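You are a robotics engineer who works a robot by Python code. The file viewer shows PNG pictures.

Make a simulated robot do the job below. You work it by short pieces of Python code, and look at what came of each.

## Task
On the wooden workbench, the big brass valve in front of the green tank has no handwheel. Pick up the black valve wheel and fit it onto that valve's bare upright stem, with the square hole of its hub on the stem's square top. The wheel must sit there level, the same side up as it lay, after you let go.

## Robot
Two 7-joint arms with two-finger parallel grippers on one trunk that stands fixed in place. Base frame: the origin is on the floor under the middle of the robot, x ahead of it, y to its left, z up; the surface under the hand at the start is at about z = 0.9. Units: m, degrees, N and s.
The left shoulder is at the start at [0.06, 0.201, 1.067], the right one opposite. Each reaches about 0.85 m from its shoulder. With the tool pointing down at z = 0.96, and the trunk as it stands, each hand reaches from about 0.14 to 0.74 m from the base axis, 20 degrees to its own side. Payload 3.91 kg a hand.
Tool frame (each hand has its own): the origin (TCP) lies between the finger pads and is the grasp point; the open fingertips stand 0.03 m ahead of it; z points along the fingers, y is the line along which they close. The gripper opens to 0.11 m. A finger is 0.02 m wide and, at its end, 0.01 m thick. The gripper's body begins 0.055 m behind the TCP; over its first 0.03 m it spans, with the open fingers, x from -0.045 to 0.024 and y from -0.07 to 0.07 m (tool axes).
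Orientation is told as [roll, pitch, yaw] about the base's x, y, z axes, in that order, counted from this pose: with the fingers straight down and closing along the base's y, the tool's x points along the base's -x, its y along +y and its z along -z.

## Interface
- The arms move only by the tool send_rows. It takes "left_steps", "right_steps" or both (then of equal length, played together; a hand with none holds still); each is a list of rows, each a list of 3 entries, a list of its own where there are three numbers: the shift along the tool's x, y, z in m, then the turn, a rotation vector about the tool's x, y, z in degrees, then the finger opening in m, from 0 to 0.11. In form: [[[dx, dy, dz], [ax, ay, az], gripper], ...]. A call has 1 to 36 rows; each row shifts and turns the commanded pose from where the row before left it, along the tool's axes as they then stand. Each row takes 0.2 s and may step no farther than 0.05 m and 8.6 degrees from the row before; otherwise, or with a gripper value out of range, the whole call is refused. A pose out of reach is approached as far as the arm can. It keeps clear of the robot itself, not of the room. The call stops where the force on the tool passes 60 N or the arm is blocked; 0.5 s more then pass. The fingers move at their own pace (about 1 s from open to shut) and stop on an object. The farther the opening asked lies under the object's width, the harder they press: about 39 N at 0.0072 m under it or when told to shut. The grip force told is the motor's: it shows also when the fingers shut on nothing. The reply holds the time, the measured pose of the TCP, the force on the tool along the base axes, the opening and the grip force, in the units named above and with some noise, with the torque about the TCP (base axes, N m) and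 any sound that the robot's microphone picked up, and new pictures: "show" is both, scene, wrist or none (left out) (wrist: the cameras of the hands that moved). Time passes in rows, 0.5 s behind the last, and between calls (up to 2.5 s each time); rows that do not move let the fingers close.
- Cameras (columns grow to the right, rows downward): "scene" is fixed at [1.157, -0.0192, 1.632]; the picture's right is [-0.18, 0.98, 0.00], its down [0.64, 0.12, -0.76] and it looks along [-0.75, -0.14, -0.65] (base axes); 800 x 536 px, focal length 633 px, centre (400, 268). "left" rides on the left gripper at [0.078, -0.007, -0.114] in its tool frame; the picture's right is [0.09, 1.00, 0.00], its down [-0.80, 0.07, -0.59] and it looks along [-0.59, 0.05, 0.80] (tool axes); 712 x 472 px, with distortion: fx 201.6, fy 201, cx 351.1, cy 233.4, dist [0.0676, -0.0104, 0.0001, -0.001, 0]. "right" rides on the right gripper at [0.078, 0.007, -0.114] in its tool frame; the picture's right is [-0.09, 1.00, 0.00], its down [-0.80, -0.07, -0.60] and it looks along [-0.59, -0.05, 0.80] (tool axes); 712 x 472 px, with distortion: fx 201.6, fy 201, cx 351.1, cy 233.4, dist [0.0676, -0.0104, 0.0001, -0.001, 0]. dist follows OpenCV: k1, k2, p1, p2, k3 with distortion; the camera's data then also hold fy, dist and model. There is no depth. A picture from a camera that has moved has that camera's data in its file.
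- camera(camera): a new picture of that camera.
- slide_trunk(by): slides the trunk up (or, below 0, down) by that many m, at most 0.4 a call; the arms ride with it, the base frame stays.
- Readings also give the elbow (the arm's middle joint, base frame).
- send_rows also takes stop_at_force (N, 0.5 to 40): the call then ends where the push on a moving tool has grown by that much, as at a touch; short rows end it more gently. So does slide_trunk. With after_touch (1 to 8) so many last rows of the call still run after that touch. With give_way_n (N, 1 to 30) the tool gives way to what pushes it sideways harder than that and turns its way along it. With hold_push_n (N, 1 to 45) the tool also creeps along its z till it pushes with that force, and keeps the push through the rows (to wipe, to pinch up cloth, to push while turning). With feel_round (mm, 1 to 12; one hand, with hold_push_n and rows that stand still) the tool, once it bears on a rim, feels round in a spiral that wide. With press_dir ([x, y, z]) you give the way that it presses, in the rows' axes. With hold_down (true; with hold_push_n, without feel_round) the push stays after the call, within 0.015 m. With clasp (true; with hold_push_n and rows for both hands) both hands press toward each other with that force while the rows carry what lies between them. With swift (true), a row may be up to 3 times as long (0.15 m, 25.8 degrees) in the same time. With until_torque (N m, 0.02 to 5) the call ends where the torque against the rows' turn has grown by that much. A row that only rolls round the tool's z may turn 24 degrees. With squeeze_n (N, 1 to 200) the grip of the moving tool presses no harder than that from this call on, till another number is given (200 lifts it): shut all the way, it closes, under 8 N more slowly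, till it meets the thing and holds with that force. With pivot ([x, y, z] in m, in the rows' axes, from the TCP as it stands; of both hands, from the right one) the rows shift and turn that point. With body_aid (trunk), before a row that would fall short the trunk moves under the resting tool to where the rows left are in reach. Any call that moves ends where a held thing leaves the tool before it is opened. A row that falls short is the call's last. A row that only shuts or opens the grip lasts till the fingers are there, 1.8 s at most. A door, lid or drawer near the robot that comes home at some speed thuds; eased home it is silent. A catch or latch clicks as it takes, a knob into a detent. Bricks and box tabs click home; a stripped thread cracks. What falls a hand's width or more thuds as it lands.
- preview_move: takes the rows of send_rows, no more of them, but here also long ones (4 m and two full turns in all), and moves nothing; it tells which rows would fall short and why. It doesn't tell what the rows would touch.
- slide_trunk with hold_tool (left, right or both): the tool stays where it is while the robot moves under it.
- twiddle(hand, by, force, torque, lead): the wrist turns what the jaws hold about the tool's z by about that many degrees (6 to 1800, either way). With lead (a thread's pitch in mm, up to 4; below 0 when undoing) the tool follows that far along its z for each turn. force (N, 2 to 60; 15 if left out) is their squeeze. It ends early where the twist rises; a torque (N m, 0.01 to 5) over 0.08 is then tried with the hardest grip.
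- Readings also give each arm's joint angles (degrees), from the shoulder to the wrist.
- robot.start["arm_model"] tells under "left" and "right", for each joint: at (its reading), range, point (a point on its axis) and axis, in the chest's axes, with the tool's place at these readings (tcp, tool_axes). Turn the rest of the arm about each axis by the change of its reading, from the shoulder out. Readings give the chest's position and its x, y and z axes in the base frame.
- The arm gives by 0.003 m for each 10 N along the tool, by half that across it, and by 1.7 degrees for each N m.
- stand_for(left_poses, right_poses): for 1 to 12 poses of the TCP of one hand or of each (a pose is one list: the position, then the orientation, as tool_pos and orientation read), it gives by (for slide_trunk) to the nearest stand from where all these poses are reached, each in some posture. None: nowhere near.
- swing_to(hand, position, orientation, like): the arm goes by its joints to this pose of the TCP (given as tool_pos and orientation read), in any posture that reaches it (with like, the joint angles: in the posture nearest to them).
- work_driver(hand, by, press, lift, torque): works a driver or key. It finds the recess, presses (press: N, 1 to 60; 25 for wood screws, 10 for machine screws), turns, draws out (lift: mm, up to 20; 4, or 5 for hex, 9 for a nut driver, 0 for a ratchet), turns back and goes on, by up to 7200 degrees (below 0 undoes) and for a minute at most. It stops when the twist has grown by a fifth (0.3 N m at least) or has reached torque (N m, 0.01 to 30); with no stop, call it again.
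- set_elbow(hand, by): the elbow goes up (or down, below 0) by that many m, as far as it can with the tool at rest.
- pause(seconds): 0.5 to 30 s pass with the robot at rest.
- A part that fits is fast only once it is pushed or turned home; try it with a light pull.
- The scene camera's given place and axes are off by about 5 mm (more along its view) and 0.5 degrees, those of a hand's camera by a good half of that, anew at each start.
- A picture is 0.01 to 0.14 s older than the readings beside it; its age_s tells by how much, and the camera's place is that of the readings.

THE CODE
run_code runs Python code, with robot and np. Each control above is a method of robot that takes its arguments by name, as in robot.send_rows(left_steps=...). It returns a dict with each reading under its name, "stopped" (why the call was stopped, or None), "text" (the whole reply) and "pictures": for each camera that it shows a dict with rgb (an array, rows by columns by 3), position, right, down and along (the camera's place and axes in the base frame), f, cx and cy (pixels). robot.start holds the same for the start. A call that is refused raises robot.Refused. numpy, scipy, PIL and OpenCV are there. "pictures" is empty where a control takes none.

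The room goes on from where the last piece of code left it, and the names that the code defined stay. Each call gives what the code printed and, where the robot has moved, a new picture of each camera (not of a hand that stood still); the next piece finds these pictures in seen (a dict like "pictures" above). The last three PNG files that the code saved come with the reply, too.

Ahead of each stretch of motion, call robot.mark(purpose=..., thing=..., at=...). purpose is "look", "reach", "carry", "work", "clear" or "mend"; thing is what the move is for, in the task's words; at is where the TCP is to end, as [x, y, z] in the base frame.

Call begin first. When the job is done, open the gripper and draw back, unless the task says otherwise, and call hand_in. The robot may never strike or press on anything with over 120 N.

Request:
begin()

```text
The code runs in /workdir/runs/start0.
time_s: 0.0
left_tool_pos: [0.3765, 0.026, 1.2543]
left_orientation: [0.0, 0.0, -0.1]
left_contact_force: [0.0, 0.5, 0.1]
left_torque: [0.04, -0.02, 0.02]
left_grip_width: 0.1102
left_gripper_force: 0.1
left_joint angles: [-41.7, 21.2, 2.8, 70.0, -15.6, 102.7, 42.8]
left_elbow: [0.1501, 0.235, 1.3894]
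right_tool_pos: [0.3627, -0.2593, 1.3056]
right_orientation: [0.1, 0.1, 0.0]
right_contact_force: [-0.5, -0.1, 0.1]
right_torque: [-0.02, 0.0, -0.01]
right_grip_width: 0.1097
right_gripper_force: 0.1
right_joint angles: [-4.7, 3.6, 14.7, 67.7, -21.8, 114.1, 11.4]
right_elbow: [0.0827, -0.3167, 1.3851]
trunk travel left (down, up): [-0.511, 0.079]
chest position: [0.0014, 0.0003, 1.0655]
chest axes: [[1.0, 0.0004, -0.0013], [-0.0004, 1.0, 0.0005], [0.0013, -0.0005, 1.0]]
at 0 s; pictures: scene, right, left
```

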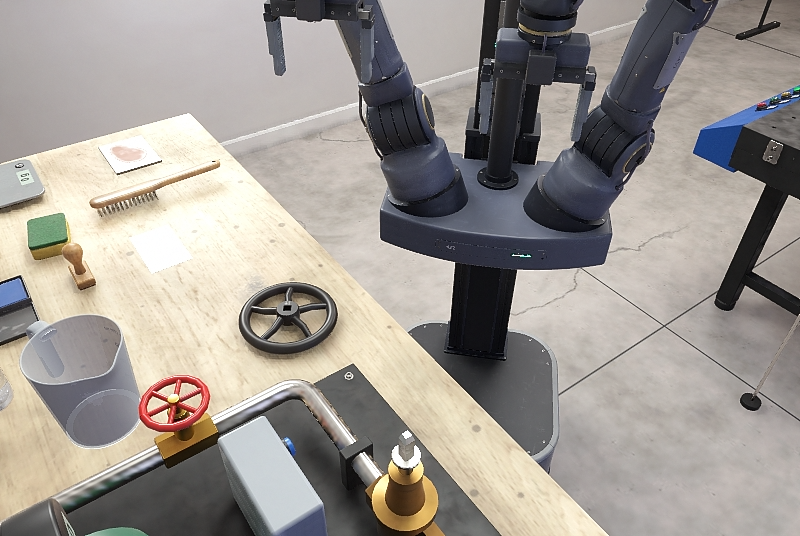

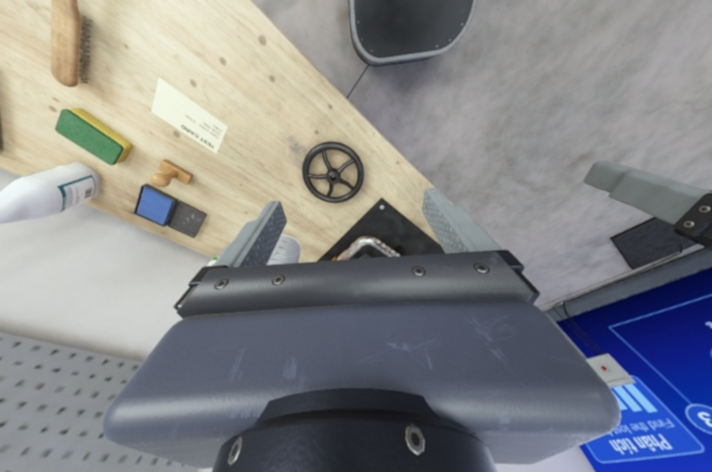

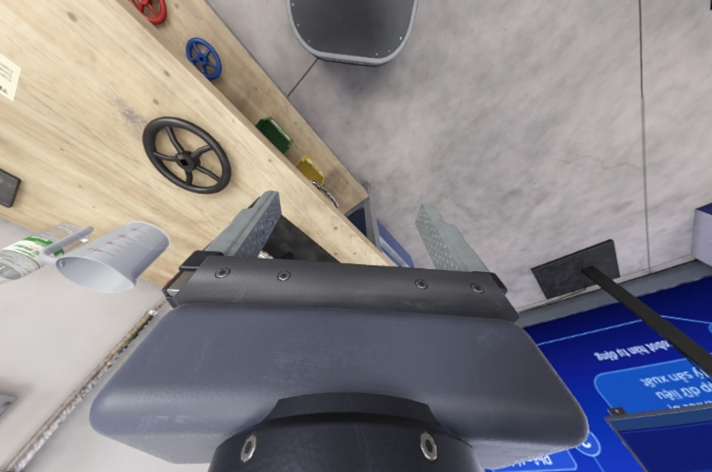

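```python
from PIL import Image
import cv2, json
S=robot.start
print(S.keys())
for k,p in S['pictures'].items():
    print(k,{a:(b if a!='rgb' else b.shape) for a,b in p.items()})
def crop(p,box,name,s=6):
    im=Image.fromarray(p['rgb'] if isinstance(p,dict) else p).crop(box); im=im.resize((im.width*s,im.height*s),Image.BICUBIC); im.save(name)
sc=S['pictures']['scene']
crop(sc,(230,270,350,370),'a.png',8)
crop(sc,(360,415,460,536),'b.png',8)
print(S['arm_model'])
```

```text
dict_keys(['stopped', 'text', 'time_s', 'left_tool_pos', 'left_orientation', 'left_contact_force', 'left_torque', 'left_grip_width', 'left_gripper_force', 'left_joint angles', 'left_elbow', 'right_tool_pos', 'right_orientation', 'right_contact_force', 'right_torque', 'right_grip_width', 'right_gripper_force', 'right_joint angles', 'right_elbow', 'trunk travel left (down, up)', 'chest position', 'chest axes', 'pictures', 'arm_model'])
scene {'position': array([ 1.157 , -0.0192,  1.632 ]), 'right': array([-0.1777,  0.9841,  0.    ]), 'down': array([ 0.6373,  0.1151, -0.762 ]), 'along': array([-0.7498, -0.1354, -0.6476]), 'f': 633.1, 'cx': 400.0, 'cy': 268.0, 'age_s': 0.038, 'rgb': (536, 800, 3)}
right {'position': array([ 0.2833, -0.2535,  1.4198]), 'right': array([ 8.670e-02,  9.963e-01, -2.000e-04]), 'down': array([ 0.8023, -0.0697,  0.5928]), 'along': array([ 0.5905, -0.0515, -0.8054]), 'f': 201.6, 'cx': 351.1, 'cy': 233.4, 'fy': 201.0, 'dist': array([ 0.0676, -0.0104,  0.0001, -0.001 ,  0.    ]), 'model': 'radial', 'age_s': 0.039, 'rgb': (472, 712, 3)}
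left {'position': array([0.2982, 0.018 , 1.366 ]), 'right': array([-0.0879,  0.9961,  0.0011]), 'down': array([0.8008, 0.07  , 0.5949]), 'along': array([ 0.5925,  0.0531, -0.8038]), 'f': 201.6, 'cx': 351.1, 'cy': 233.4, 'fy': 201.0, 'dist': array([ 0.0676, -0.0104,  0.0001, -0.001 ,  0.    ]), 'model': 'radial', 'age_s': 0.037, 'rgb': (472, 712, 3)}
{'left': {'at': [-41.67, 21.2, 2.75, 69.98, -15.6, 102.67, 42.79], 'range': [[-129.0, 129.0], [-84.0, 118.0], [-147.0, 147.0], [2.0, 152.0], [-164.0, 164.0], [-115.0, 115.0], [-172.0, 172.0]], 'point': [[0.0588, 0.1467, -0.151], [0.0586, 0.202, 0.0002], [0.0859, 0.2116, 0.0974], [0.1495, 0.2339, 0.3242], [0.221, 0.1678, 0.3463], [0.3729, 0.0273, 0.3933], [0.373, 0.0272, 0.3233]], 'axis': [[-0.0012, 0.3434, 0.9392], [0.6651, 0.7016, -0.2557], [-0.2689, -0.0944, -0.9585], [0.6978, 0.6669, -0.2614], [-0.7158, 0.6622, -0.2215], [0.679, 0.7342, 0.0008], [-0.0022, 0.001, 1.0]], 'slides': [False, False, False, False, False, False, False], 'tcp': [0.3733, 0.0271, 0.1883], 'tool_axes': [[-1.0, -0.0004, -0.0022], [-0.0004, 1.0, -0.0009], [0.0022, -0.001, -1.0]]}, 'right': {'at': [-4.72, 3.65, 14.7, 67.66, -21.76, 114.13, 11.37], 'range': [[-129.0, 129.0], [-84.0, 118.0], [-147.0, 147.0], [2.0, 152.0], [-164.0, 164.0], [-115.0, 115.0], [-172.0, 172.0]], 'point': [[0.0588, -0.1457, -0.1508], [0.0586, -0.2008, 0.0004], [0.0649, -0.235, 0.0957], [0.0796, -0.3147, 0.318], [0.1689, -0.2967, 0.3589], [0.3586, -0.2584, 0.4459], [0.3587, -0.2584, 0.3759]], 'axis': [[0.0012, 0.3424, -0.9396], [-0.0827, 0.9364, 0.3411], [0.0622, -0.3368, 0.9395], [-0.3323, 0.8806, 0.3377], [0.8941, 0.1802, 0.41], [-0.1974, 0.9803, -0.0005], [0.0014, -0.0002, -1.0]], 'slides': [False, False, False, False, False, False, False], 'tcp': [0.3589, -0.2585, 0.2409], 'tool_axes':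 [[-1.0, -0.0002, -0.0014], [-0.0002, 1.0, -0.0002], [0.0014, -0.0002, -1.0]]}}
at 0 s; pictures: a.png, b.png
```

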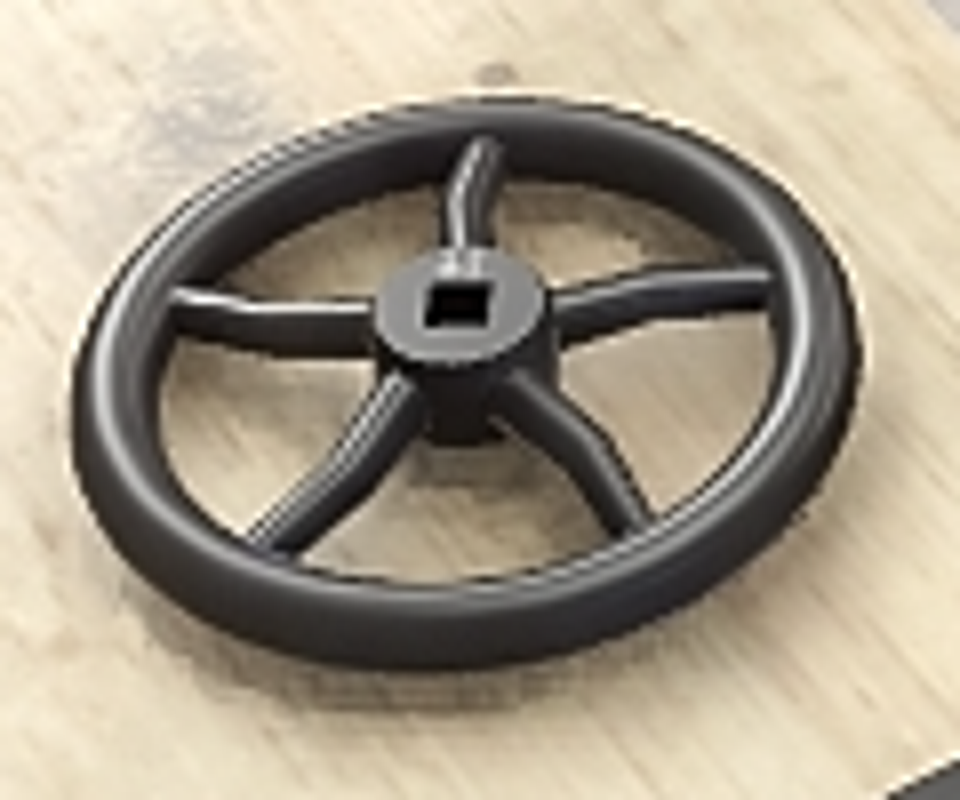

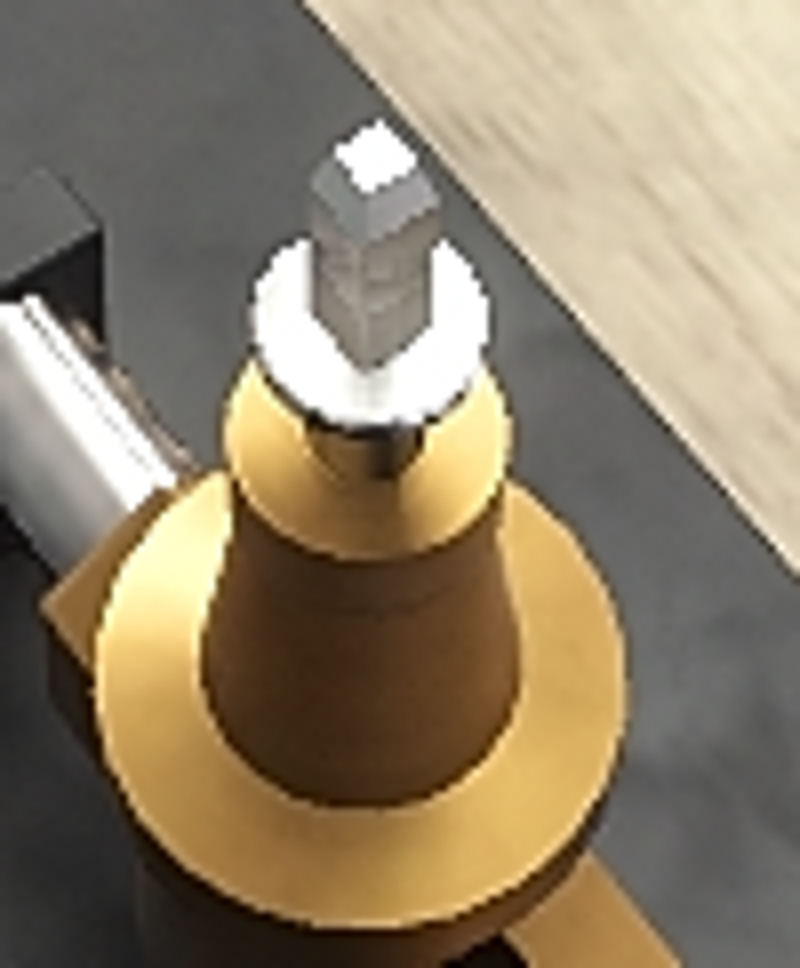

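```python
from scipy.spatial.transform import Rotation as Rot
from scipy.optimize import least_squares
def K(p): return np.array([[p['f'],0,p['cx']],[0,p.get('fy',p['f']),p['cy']],[0,0,1.]])
def Rc(p):
    R=np.array([p['right'],p['down'],p['along']],float); u,s,v=np.linalg.svd(R); return u@v
def ray(p,uv):
    n=cv2.undistortPointsIter(np.array([[uv]],float),K(p),np.array(p.get('dist',np.zeros(5)),float),None,None,(3,100,1e-9))[0,0]
    d=Rc(p).T@np.array([n[0],n[1],1]); return np.array(p['position'],float),d/np.linalg.norm(d)
def proj(p,X):
    X=np.atleast_2d(X).astype(float); Y=(X-p['position'])@Rc(p).T
    return cv2.projectPoints(Y,np.zeros(3),np.zeros(3),K(p),np.array(p.get('dist',np.zeros(5)),float))[0][:,0]
def onz(p,uv,z):
    o,d=ray(p,uv); return o+d*(z-o[2])/d[2]
def tri(obs):
    A=np.zeros((3,3));b=np.zeros(3)
    for p,uv in obs:
        o,d=ray(p,uv);M=np.eye(3)-np.outer(d,d);A+=M;b+=M@o
    X=np.linalg.solve(A,b); return X,[np.round(proj(p,X)[0]-uv,1) for p,uv in obs]
r0=S['pictures']['right'];l0=S['pictures']['left']
crop(r0,(292,132,372,212),'a.png',10)
crop(l0,(135,105,245,205),'b.png',8)
crop(sc,(0,300,620,536),'c.png',2)
```

```text
at 0 s; pictures: a.png, b.png, c.png
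```

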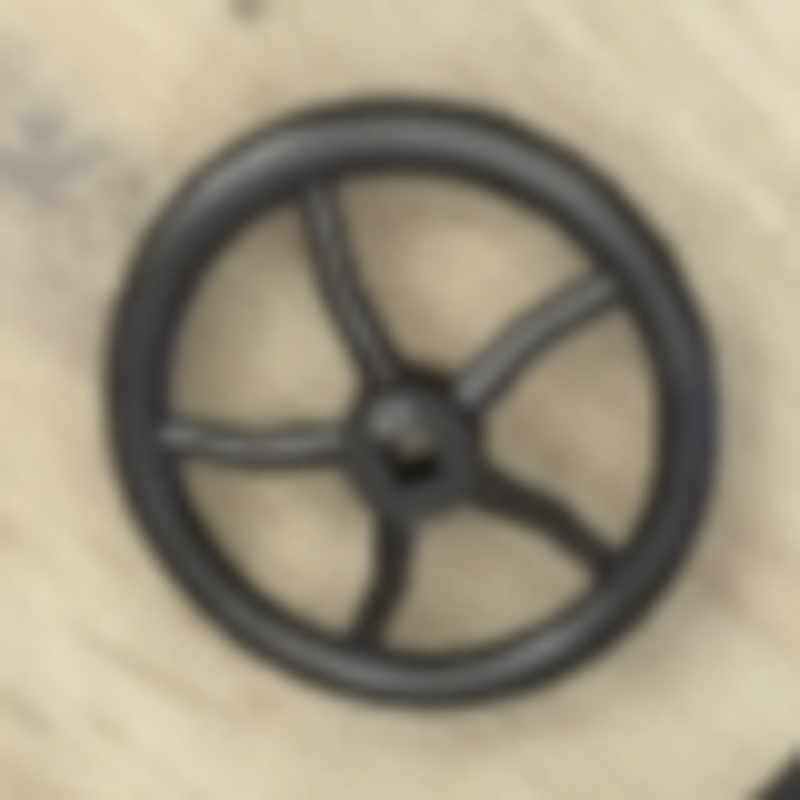

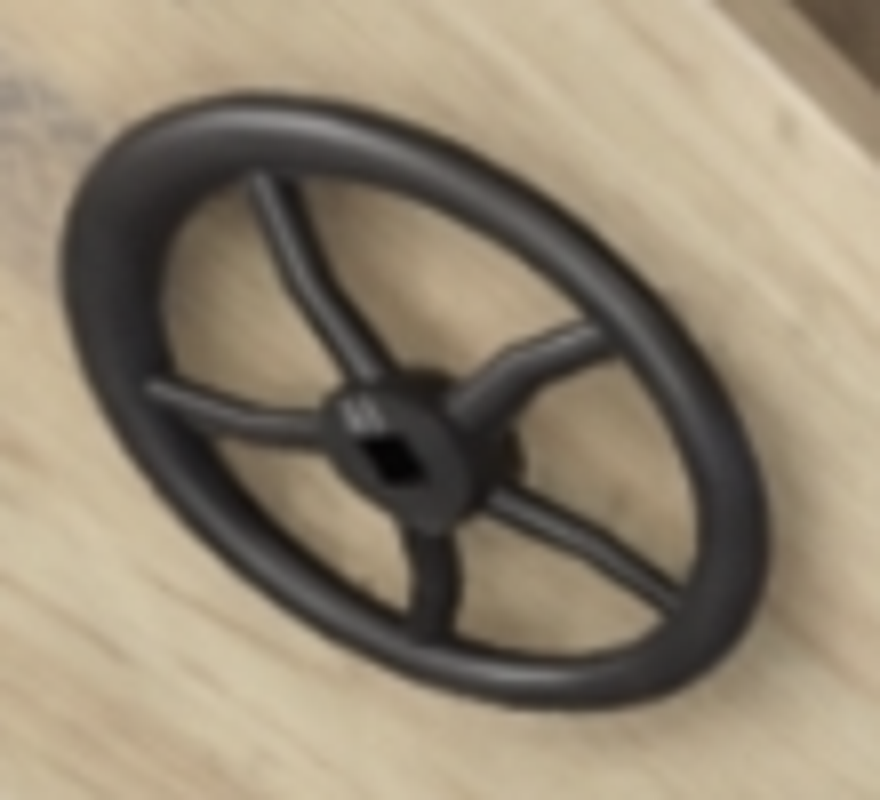

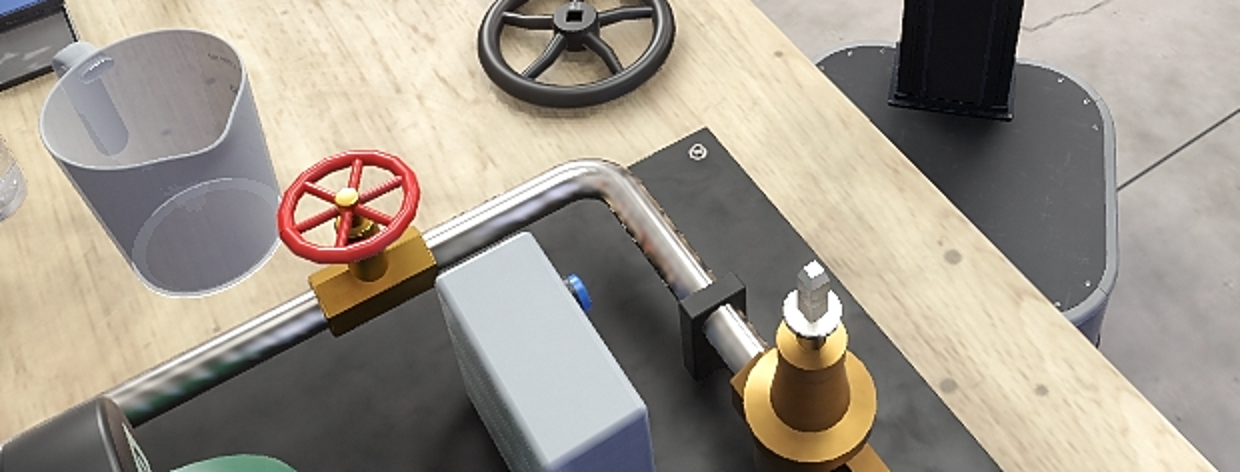

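```python
def c2p(box,s,xy): return np.array([box[0]+xy[0]/s-0.5, box[1]+xy[1]/s-0.5])
hs=c2p((230,270),8,(459,303)); hr=c2p((292,132),10,(411,455)); hl=c2p((135,105),8,(394,459))
print(tri([(sc,hs),(r0,hr),(l0,hl)]))
print(tri([(r0,hr),(l0,hl)]), tri([(sc,hs),(r0,hr)]))
print('plate screw',tri([(sc,np.array([348.5,375.5])),(r0,np.array([381.5,207]))]))
for z in (0.9,0.92):
    print([onz(sc,c2p((230,270),8,q),z).round(4) for q in [(72,420),(862,350),(430,670),(500,97)]])
for z in (0.95,1.0,1.05,1.1):
    print(z,onz(sc,c2p((360,415),8,(376,157)),z), onz(sc,c2p((360,415),8,(370,320)),z))
crop(r0,(310,185,450,275),'a.png',8)
crop(l0,(200,170,440,290),'b.png',5)
```

```text
(array([ 0.46857269, -0.32042597,  0.92398171]), [array([4.6, 1.8]), array([-1.5,  0.9]), array([-2.6, -0.6])])
(array([ 0.46839547, -0.31645155,  0.92269073]), [array([0.1, 0.5]), array([-0.1, -0.6])]) (array([ 0.46761215, -0.32188352,  0.92593779]), [array([3.8, 0.4]), array([-2.2,  0.9])])
plate screw (array([ 0.57269773, -0.19633108,  0.90963709]), [array([ 3.5, -0.2]), array([-1.7,  0.6])])
[array([ 0.4892, -0.4061,  0.9   ]), array([ 0.441 , -0.2535,  0.9   ]), array([ 0.5411, -0.3133,  0.9   ]), array([ 0.3789, -0.3508,  0.9   ])]
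[array([ 0.5074, -0.3955,  0.92  ]), array([ 0.4606, -0.2471,  0.92  ]), array([ 0.5579, -0.3052,  0.92  ]), array([ 0.4002, -0.3417,  0.92  ])]
0.95 [ 0.68671819 -0.095725    0.95      ] [ 0.71614691 -0.09158822  0.95      ]
1.0 [ 0.72119633 -0.09011466  1.        ] [ 0.74846752 -0.08628116  1.        ]
1.05 [ 0.75567447 -0.08450432  1.05      ] [ 0.78078813 -0.08097411  1.05      ]
1.1 [ 0.79015261 -0.07889398  1.1       ] [ 0.81310874 -0.07566705  1.1       ]
at 0 s; pictures: a.png, b.png
```

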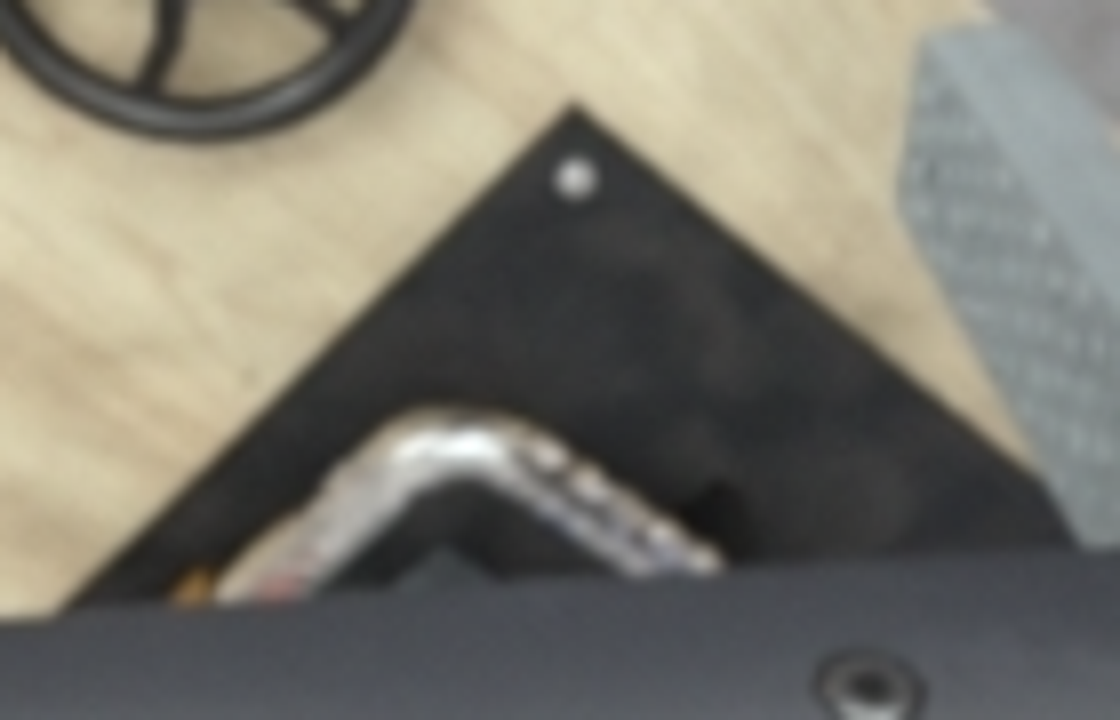

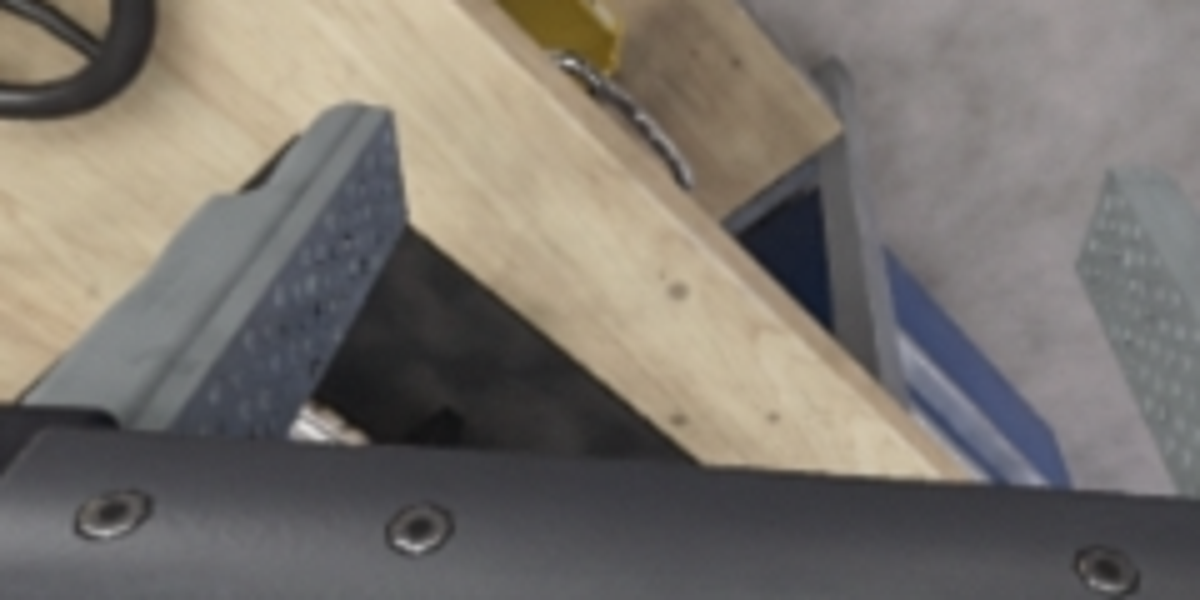

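```python
def avg(cam,n=6):
    ps=[robot.camera(camera=cam)['pictures'][cam] for i in range(n)]
    p=dict(ps[-1]); p['rgbf']=np.mean([q['rgb'].astype(np.float32) for q in ps],0); p['rgb']=p['rgbf'].round().astype(np.uint8)
    for k in ('position','right','down','along'): p[k]=np.mean([q[k] for q in ps],0)
    return p
sc=avg('scene',4); r0=avg('right',4); l0=avg('left',4)
def rect(p,z,x0,x1,y0,y1,res):
    xs=np.arange(x0,x1,res);ys=np.arange(y0,y1,res)
    X,Y=np.meshgrid(xs,ys,indexing='ij')
    uv=proj(p,np.c_[X.ravel(),Y.ravel(),np.full(X.size,z)]).reshape(*X.shape,2).astype(np.float32)
    return cv2.remap(p['rgb'],uv[...,0],uv[...,1],cv2.INTER_CUBIC)
def proj(p,X):
    X=np.atleast_2d(X).astype(float); Y=(X-p['position'])@Rc(p).T
    x=Y[:,0]/Y[:,2];y=Y[:,1]/Y[:,2];k1,k2,p1,p2,k3=p.get('dist',np.zeros(5));r2=x*x+y*y
    g=1+k1*r2+k2*r2*r2
    xd=x*g+2*p1*x*y+p2*(r2+2*x*x); yd=y*g+p1*(r2+2*y*y)+2*p2*x*y
    return np.c_[p['f']*xd+p['cx'],p.get('fy',p['f'])*yd+p['cy']]
for n,p in zip('abc',(sc,r0,l0)):
    Image.fromarray(rect(p,0.9,0.0,0.9,-0.8,0.2,0.001)).save(n+'.png')
print(robot.camera(camera='scene')['text'])
```

```text
taken
at 0 s; pictures: a.png, b.png, c.png
```

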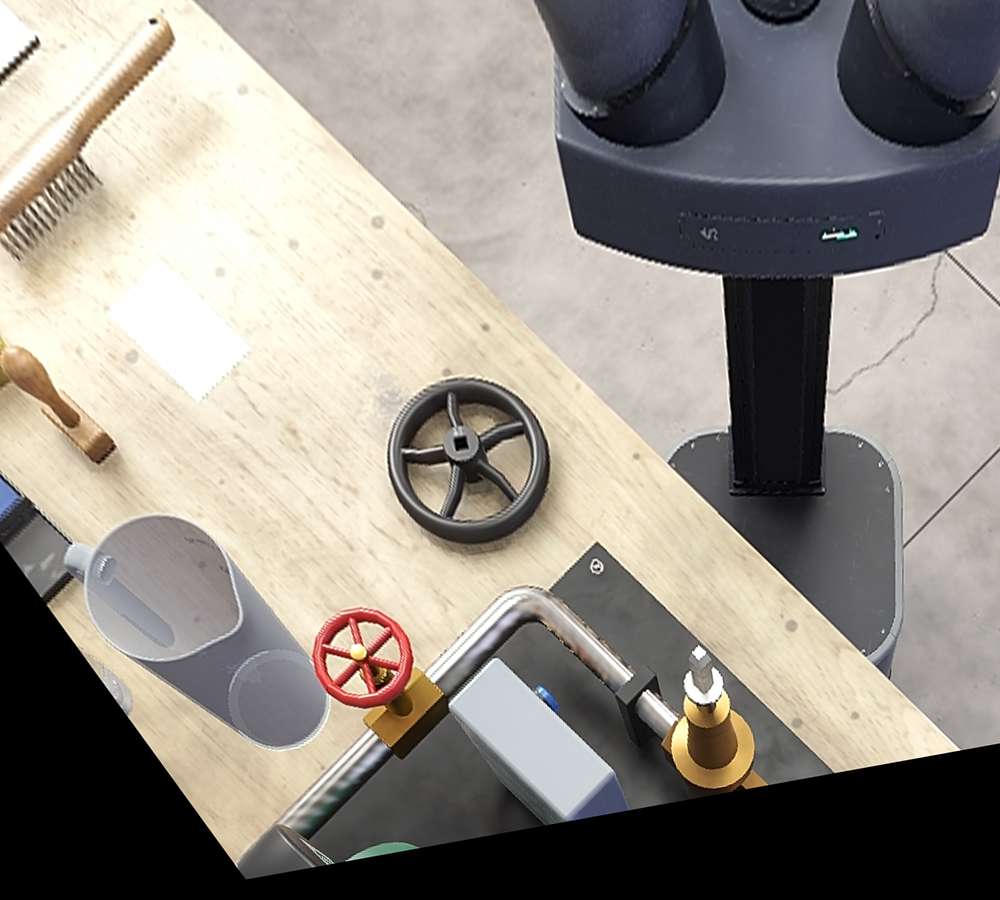

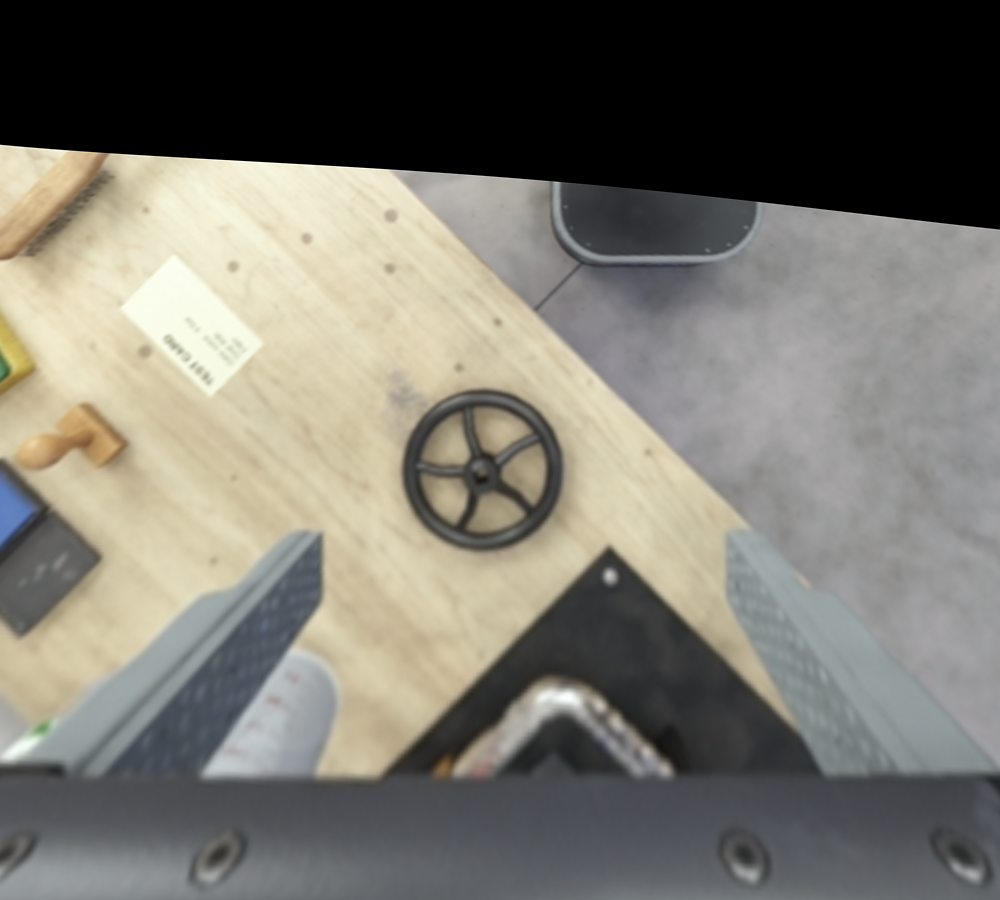

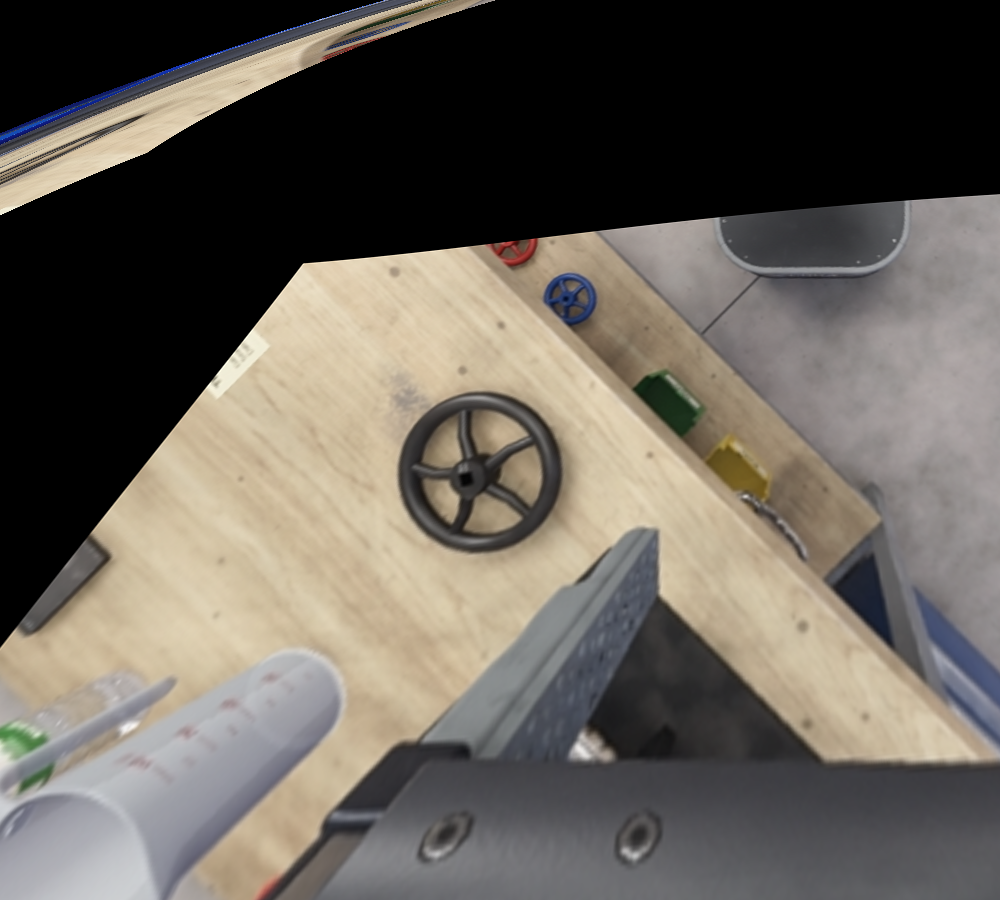

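```python
def knot(p,x,y,z=0.9,r=0.012):
    for it in range(3):
        res=0.0004
        im=rect(p,z,x-r,x+r+1e-9,y-r,y+r+1e-9,res).astype(float).mean(2)
        n=im.shape[0]; I,J=np.meshgrid(np.arange(n)*res-r,np.arange(im.shape[1])*res-r,indexing='ij'); rr=np.hypot(I,J)
        bg=np.median(im[(rr>0.75*r)&(rr<r)]); d=(bg-im)*(rr<0.7*r); w=np.clip(d-0.45*d.max(),0,None)
        x+= (w*I).sum()/w.sum(); y+=(w*J).sum()/w.sum()
    return proj(p,[x,y,z])[0]
def rp(c,r): return (r*0.001,-0.8+c*0.001)
kn={ 'k1':{'s':(377,222),'r':(390,215)},'k2':{'s':(376,274),'r':(389,268),'l':(394,272)},'k3':{'s':(293,245),'r':(306,238)},
'k4':{'s':(220,272),'r':(233,267)},'k5':{'s':(131,356),'r':(144,352)},'k6':{'s':(485,327),'r':(497,322),'l':(500,325)},
'k7':{'s':(446,372),'r':(458,367),'l':(462,370)},'k8':{'s':(636,456),'r':(648,452),'l':(650,455)},
'k9':{'s':(791,625),'l':(802,626)},'k10':{'s':(797,724),'l':(807,723)},'k11':{'s':(854,715),'l':(865,717)},'k12':{'r':(213,561),'l':(221,561)},'k13':{'r':(233,478),'l':(241,479)}}
P={'s':sc,'r':r0,'l':l0}
OBS=[]
for k,d in kn.items():
    for c,q in d.items():
        uv=knot(P[c],*rp(*q)); OBS.append((k,c,uv)); print(k,c,uv.round(1),onz(P[c],uv,0.9).round(4))
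def adj(p,e):
    q=dict(p); R=Rc(p); q['position']=np.array(p['position'])+R.T@e[:3]; R2=Rot.from_rotvec(e[3:]).as_matrix()@R
    q['right'],q['down'],q['along']=R2; return q
names=list(kn)
sig={'s':np.r_[0.004,0.004,0.007,[np.radians(0.4)]*3],'r':np.r_[0.0022,0.0022,0.004,[np.radians(0.25)]*3]};sig['l']=sig['r']
def resid(v):
    E={c:v[6*i:6*i+6] for i,c in enumerate('srl')}; Q={c:adj(P[c],E[c]) for c in 'srl'}
    z=v[18]; pts=v[19:19+2*len(names)].reshape(-1,2); H=v[-3:]
    r=[E[c]/sig[c] for c in 'srl']+[[(z-0.9)/0.005]]
    for k,c,uv in OBS: r.append((proj(Q[c],[*pts[names.index(k)],z])[0]-uv)/0.25)
    for c,uv in zip('srl',(hs,hr,hl)): r.append((proj(Q[c],H)[0]-uv)/0.4)
    return np.concatenate(r)
v0=np.r_[np.zeros(18),0.9,np.array([rp(*list(kn[k].values())[-1]) for k in names]).ravel(),0.468,-0.318,0.925]
s=least_squares(resid,v0,x_scale=0.001); v=s.x
print(2*s.cost, v[18], v[-3:])
for i,c in enumerate('srl'): print(c,(v[6*i:6*i+3]*1000).round(1),np.degrees(v[6*i+3:6*i+6]).round(2))
E={c:v[6*i:6*i+6] for i,c in enumerate('srl')}; Q={c:adj(P[c],E[c]) for c in 'srl'}
KP={k:np.r_[v[19+2*i:21+2*i],v[18]] for i,k in enumerate(names)}
print(np.sqrt(np.diag(np.linalg.inv(s.jac.T@s.jac)))[[18,-3,-2,-1]])
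crop(sc,(270,360,470,536),'a.png',6)
```

```text
k1 s [281.  224.6] [ 0.2224 -0.4228  0.9   ]
k1 r [261.9  40.2] [ 0.2157 -0.4098  0.9   ]
k2 s [272.  240.6] [ 0.274  -0.4234  0.9   ]
k2 r [271.7  78.2] [ 0.2681 -0.4105  0.9   ]
k2 l [71.6 16.3] [ 0.2714 -0.4059  0.9   ]
k3 s [235.7 226.5] [ 0.2438 -0.5072  0.9   ]
k3 r [222.4  60.9] [ 0.2381 -0.4939  0.9   ]
k4 s [194.1 230.9] [ 0.2716 -0.5803  0.9   ]
k4 r [192.8  82.9] [ 0.2663 -0.5674  0.9   ]
k5 s [129.4 253.1] [ 0.3561 -0.6687  0.9   ]
k5 r [176.1 133.8] [ 0.3514 -0.6557  0.9   ]
k6 s [319.9 265.1] [ 0.3272 -0.3151  0.9   ]
k6 r [329.8 106.3] [ 0.3218 -0.3027  0.9   ]
k6 l [166.4  73.1] [ 0.3249 -0.2993  0.9   ]
k7 s [291.9 285.3] [ 0.3882 -0.348   0.9   ]
k7 r [316.3 131.8] [ 0.3673 -0.3412  0.9   ]
k7 l [155.6 101.6] [ 0.37   -0.3378  0.9   ]
k8 s [388.9 326.6] [ 0.4559 -0.1639  0.9   ]
k8 r [397.1 162.2] [ 0.4521 -0.1519  0.9   ]
k8 l [269.5 160.3] [ 0.4547 -0.1503  0.9   ]
k9 s [476. 428.] [ 0.6254 -0.0089  0.9   ]
k9 l [335.1 227.8] [0.626  0.0023 0.9   ]
k10 s [473.8 492.6] [ 0.7228 -0.0032  0.9   ]
k10 l [335.3 253.6] [0.7239 0.0067 0.9   ]
k11 s [520.4 494.6] [0.7152 0.0548 0.9   ]
k11 l [354.1 253.1] [0.7166 0.0649 0.9   ]
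k12 r [245.6 212.1] [ 0.5606 -0.5866  0.9   ]
k12 l [ 79.6 185.8] [ 0.5604 -0.5791  0.9   ]
k13 r [240.3 184.5] [ 0.4773 -0.5665  0.9   ]
k13 l [ 61.5 148.9] [ 0.4783 -0.5595  0.9   ]
471.94741181213504 0.8985683880158293 [ 0.46765144 -0.31701306  0.92841699]
s [-1.8 -5.9 -3.1] [ 0.24 -0.65  0.05]
r [-0.2  1.9  3.1] [-0.05  0.12  0.05]
l [ 1.2 -1.9  2.1] [-0.19  0.35  0.54]
[0.00300658 0.00240342 0.00228003 0.00293437]
at 0 s; pictures: a.png
```

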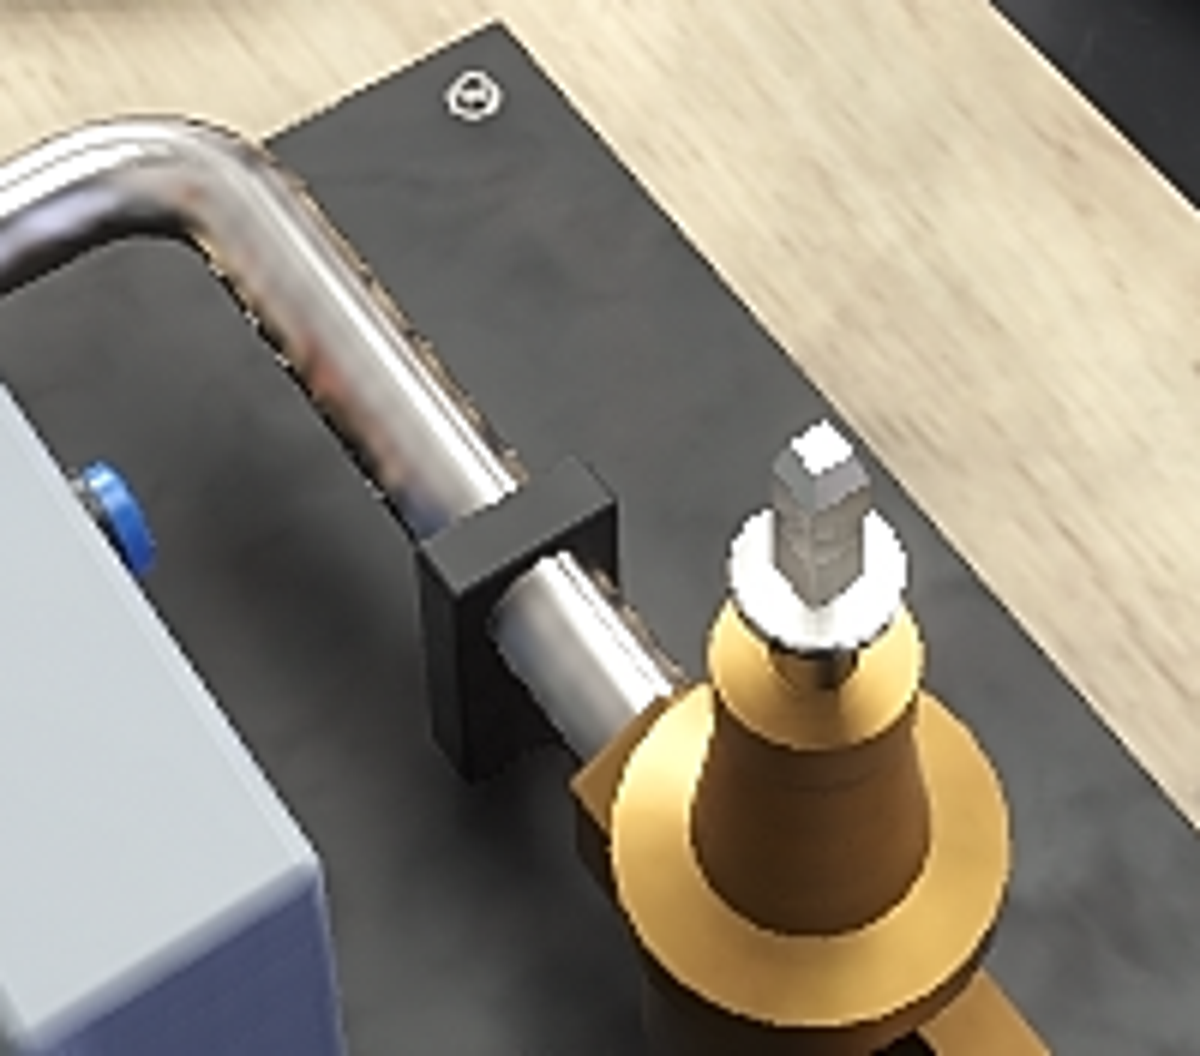

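```python
OBS=[o for o in OBS if not(o[0]=='k7' and o[1]=='s')]
s=least_squares(resid,v0,x_scale=0.001); v=s.x
print(2*s.cost, v[18], v[-3:])
for i,c in enumerate('srl'): print(c,(v[6*i:6*i+3]*1000).round(1),np.degrees(v[6*i+3:6*i+6]).round(2))
E={c:v[6*i:6*i+6] for i,c in enumerate('srl')}; Q={c:adj(P[c],E[c]) for c in 'srl'}
KP={k:np.r_[v[19+2*i:21+2*i],v[18]] for i,k in enumerate(names)}
ZT=v[18];HUB=v[-3:]
qs=Q['s']
f=lambda xy:c2p((270,360),6,xy)
pc=tri([(qs,f((497,18))),(Q['r'],c2p((310,185),8,(576,96)))]);print('plate corner',pc)
zp=pc[0][2]
e1=onz(qs,f((497,18)),zp);e2=onz(qs,f((1195,828)),zp);u=(e2-e1)/np.linalg.norm(e2-e1);print('edge dir',np.degrees(np.arctan2(u[1],u[0])))
b=onz(qs,f((470,785)),zp);print('clamp foot',b)
zs=np.arange(0.92,1.05,0.0005);zt=zs[np.argmin([np.linalg.norm(proj(qs,[b[0],b[1],z])[0]-f((455,595))) for z in zs])];print('clamp top',zt)
c1=onz(qs,f((455,595)),zt);c2=onz(qs,f((617,500)),zt);cm=(c1+c2)/2;print(c1,c2,np.linalg.norm(c1-c2))
n=np.array([-u[1],u[0],0]);print('pipe from edge',n@(cm-e1))
g=lambda xy:c2p((360,415),8,xy)
for nm,q in (('top',(376,157)),('collar',(370,322)),('flange',(362,685))):
    o,d=ray(qs,g(q));X=o+d*(n@(cm-o))/(n@d);print(nm,X)
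    if nm=='collar':COL=X
    if nm=='top':TOP=X
print('collar d',np.linalg.norm(onz(qs,g((251,322)),COL[2])-onz(qs,g((490,322)),COL[2])))
print('diag',np.linalg.norm(onz(qs,g((312,322)),COL[2])-onz(qs,g((433,322)),COL[2])))
print([onz(qs,c2p((230,270),8,q),HUB[2]).round(4) for q in [(430,282),(492,282),(490,326),(425,326),(374,310),(546,300)]])
```

```text
8.318750206165126 0.90205658118766 [ 0.46636275 -0.31526     0.92964823]
s [-0.1  1.6  0.6] [-0.2  -0.67  0.05]
r [-0.2  0.6  2. ] [ 0.02 -0.06 -0.02]
l [ 0.4 -0.8 -2.4] [-0.05  0.15  0.26]
plate corner (array([ 0.54122392, -0.19146023,  0.90662169]), [array([ 0.3, -0. ]), array([-0.2,  0.1])])
edge dir 45.30425813554963
clamp foot [ 0.747854   -0.14984688  0.90662169]
clamp top 0.9759999999999939
[ 0.74775607 -0.14969847  0.976     ] [ 0.72079204 -0.12274846  0.976     ] 0.038122982423739356
pipe from edge -0.09796606136225675
top [ 0.79964901 -0.07015048  1.11705105]
collar [ 0.79937508 -0.07042734  1.08210482]
flange [ 0.79951368 -0.07028725  0.99683496]
collar d 0.02973638130955252
diag 0.015054931983606376
[array([ 0.4615, -0.3229,  0.9296]), array([ 0.4593, -0.3107,  0.9296]), array([ 0.4716, -0.3073,  0.9296]), array([ 0.4739, -0.32  ,  0.9296]), array([ 0.4713, -0.3313,  0.9296]), array([ 0.4624, -0.2985,  0.9296])]
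at 0 s; pictures: none, as the robot has not moved
```

```python
from scipy.ndimage import map_coordinates, gaussian_filter1d
def rays(p,uv):
    n=cv2.undistortPointsIter(np.array(uv,float).reshape(-1,1,2),K(p),np.array(p.get('dist',np.zeros(5)),float),None,None,(3,100,1e-9))[:,0]
    d=np.c_[n,np.ones(len(n))]@Rc(p); return d/np.linalg.norm(d,axis=1)[:,None]
def gray(p): return p['rgb'].astype(float)[...,:2].mean(2)
def edges(p,box,thr,s=8):
    g=gray(p)[box[1]:box[3],box[0]:box[2]]; G=cv2.resize(g,None,fx=s,fy=s,interpolation=cv2.INTER_LINEAR)
    cs,_=cv2.findContours((G<thr).astype(np.uint8),cv2.RETR_LIST,cv2.CHAIN_APPROX_NONE)
    pts=np.concatenate([c[::s,0] for c in cs if len(c)>20*s]); return (pts+0.5)/s-0.5+np.array(box[:2])
ED={'s':edges(sc,(230,270,350,370),125),'r':edges(r0,(292,132,372,212),118),'l':edges(l0,(135,105,238,205),112)}
RD={c:rays(Q[c],ED[c]) for c in 'srl'}
th=np.linspace(0,2*np.pi,720,endpoint=False)
def tor_d(o,D,C,R,k=1,Rw=np.eye(3)):
    # k: vertical stretch of section
    sc_=np.array([1,1,1/k]); o2=(Rw.T@(o-C))*sc_; D2=(D@Rw)*sc_; D2/=np.linalg.norm(D2,axis=1)[:,None]
    X=np.c_[R*np.cos(th),R*np.sin(th),0*th]-o2
    t=D2@X.T; return np.sqrt(np.clip((X**2).sum(1)[None]-t**2,1e-12,None).min(1))
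def rr(v): 
    Rw=Rot.from_rotvec([v[6],v[7],0]).as_matrix()
    return np.concatenate([tor_d(Q[c]['position'],RD[c],v[:3],v[3],v[5],Rw)-v[4] for c in 'srl'])*1000
s=least_squares(rr,[HUB[0],HUB[1],0.92,0.068,0.008,1,0,0],loss='cauchy',f_scale=0.5,x_scale=[.001]*5+[.1,.01,.01]);print(s.x,np.median(abs(s.fun)));TW=s.x
# spokes: root, knee, end in each view
sp={'s':[[(465,248),(462,200),(485,150)],[(556,322),(650,292),(770,288)],[(508,385),(585,450),(638,535)],[(408,385),(345,480),(265,548)],[(372,332),(270,330),(175,305)]],
'r':[[(385,378),(338,290),(315,185)],[(470,402),(535,328),(615,287)],[(478,485),(555,520),(610,568)],[(395,520),(390,580),(362,645)],[(345,445),(255,450),(170,437)]],
'l':[[(380,372),(305,275),(268,180)],[(460,412),(520,368),(605,335)],[(495,500),(590,545),(678,608)],[(428,530),(440,580),(430,635)],[(325,430),(240,422),(160,392)]]}
bx={'s':((230,270),8),'r':((292,132),10),'l':((135,105),8)}
for i in range(5):
    out=[]
    for j in range(3):
        X,e=tri([(Q[c],c2p(*bx[c],sp[c][i][j])) for c in 'srl']); d=X-TW[:3]
        out.append((round(np.hypot(*d[:2]),4),round(np.degrees(np.arctan2(d[1],d[0]))%360),round(X[2],4)))
    print(np.array(out).tolist())
crop(sc,(440,0,640,170),'a.png',5)
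crop(sc,(230,270,350,370),'b.png',8)
im=np.array(Image.open('b.png')).astype(float);Image.fromarray((255*(im/255)**0.5).astype(np.uint8)).save('b.png')
crop(l0,(160,135,215,185),'c.png',16)
im=np.array(Image.open('c.png')).astype(float);Image.fromarray(np.clip(im*2.2,0,255).astype(np.uint8)).save('c.png')
```

```text
[-5.30869345e+00  2.71287323e+00 -2.82670420e+01  7.89013505e-02
  2.22784513e-03  1.34180406e+04  1.02095725e-01  1.94739995e-01] 0.0042780352028388285
[[6.5056, 332.0, 0.9238], [6.492, 332.0, 0.9191], [6.4743, 332.0, 0.9141]]
[[6.5054, 332.0, 0.9194], [6.4852, 332.0, 0.917], [6.4677, 333.0, 0.9137]]
[[6.5251, 332.0, 0.9207], [6.5269, 333.0, 0.9178], [6.5354, 333.0, 0.9135]]
[[6.5407, 332.0, 0.9236], [6.5606, 332.0, 0.9157], [6.5818, 332.0, 0.9138]]
[[6.5292, 332.0, 0.9193], [6.5403, 332.0, 0.9167], [6.5462, 332.0, 0.9141]]
at 0 s; pictures: a.png, b.png, c.png
```

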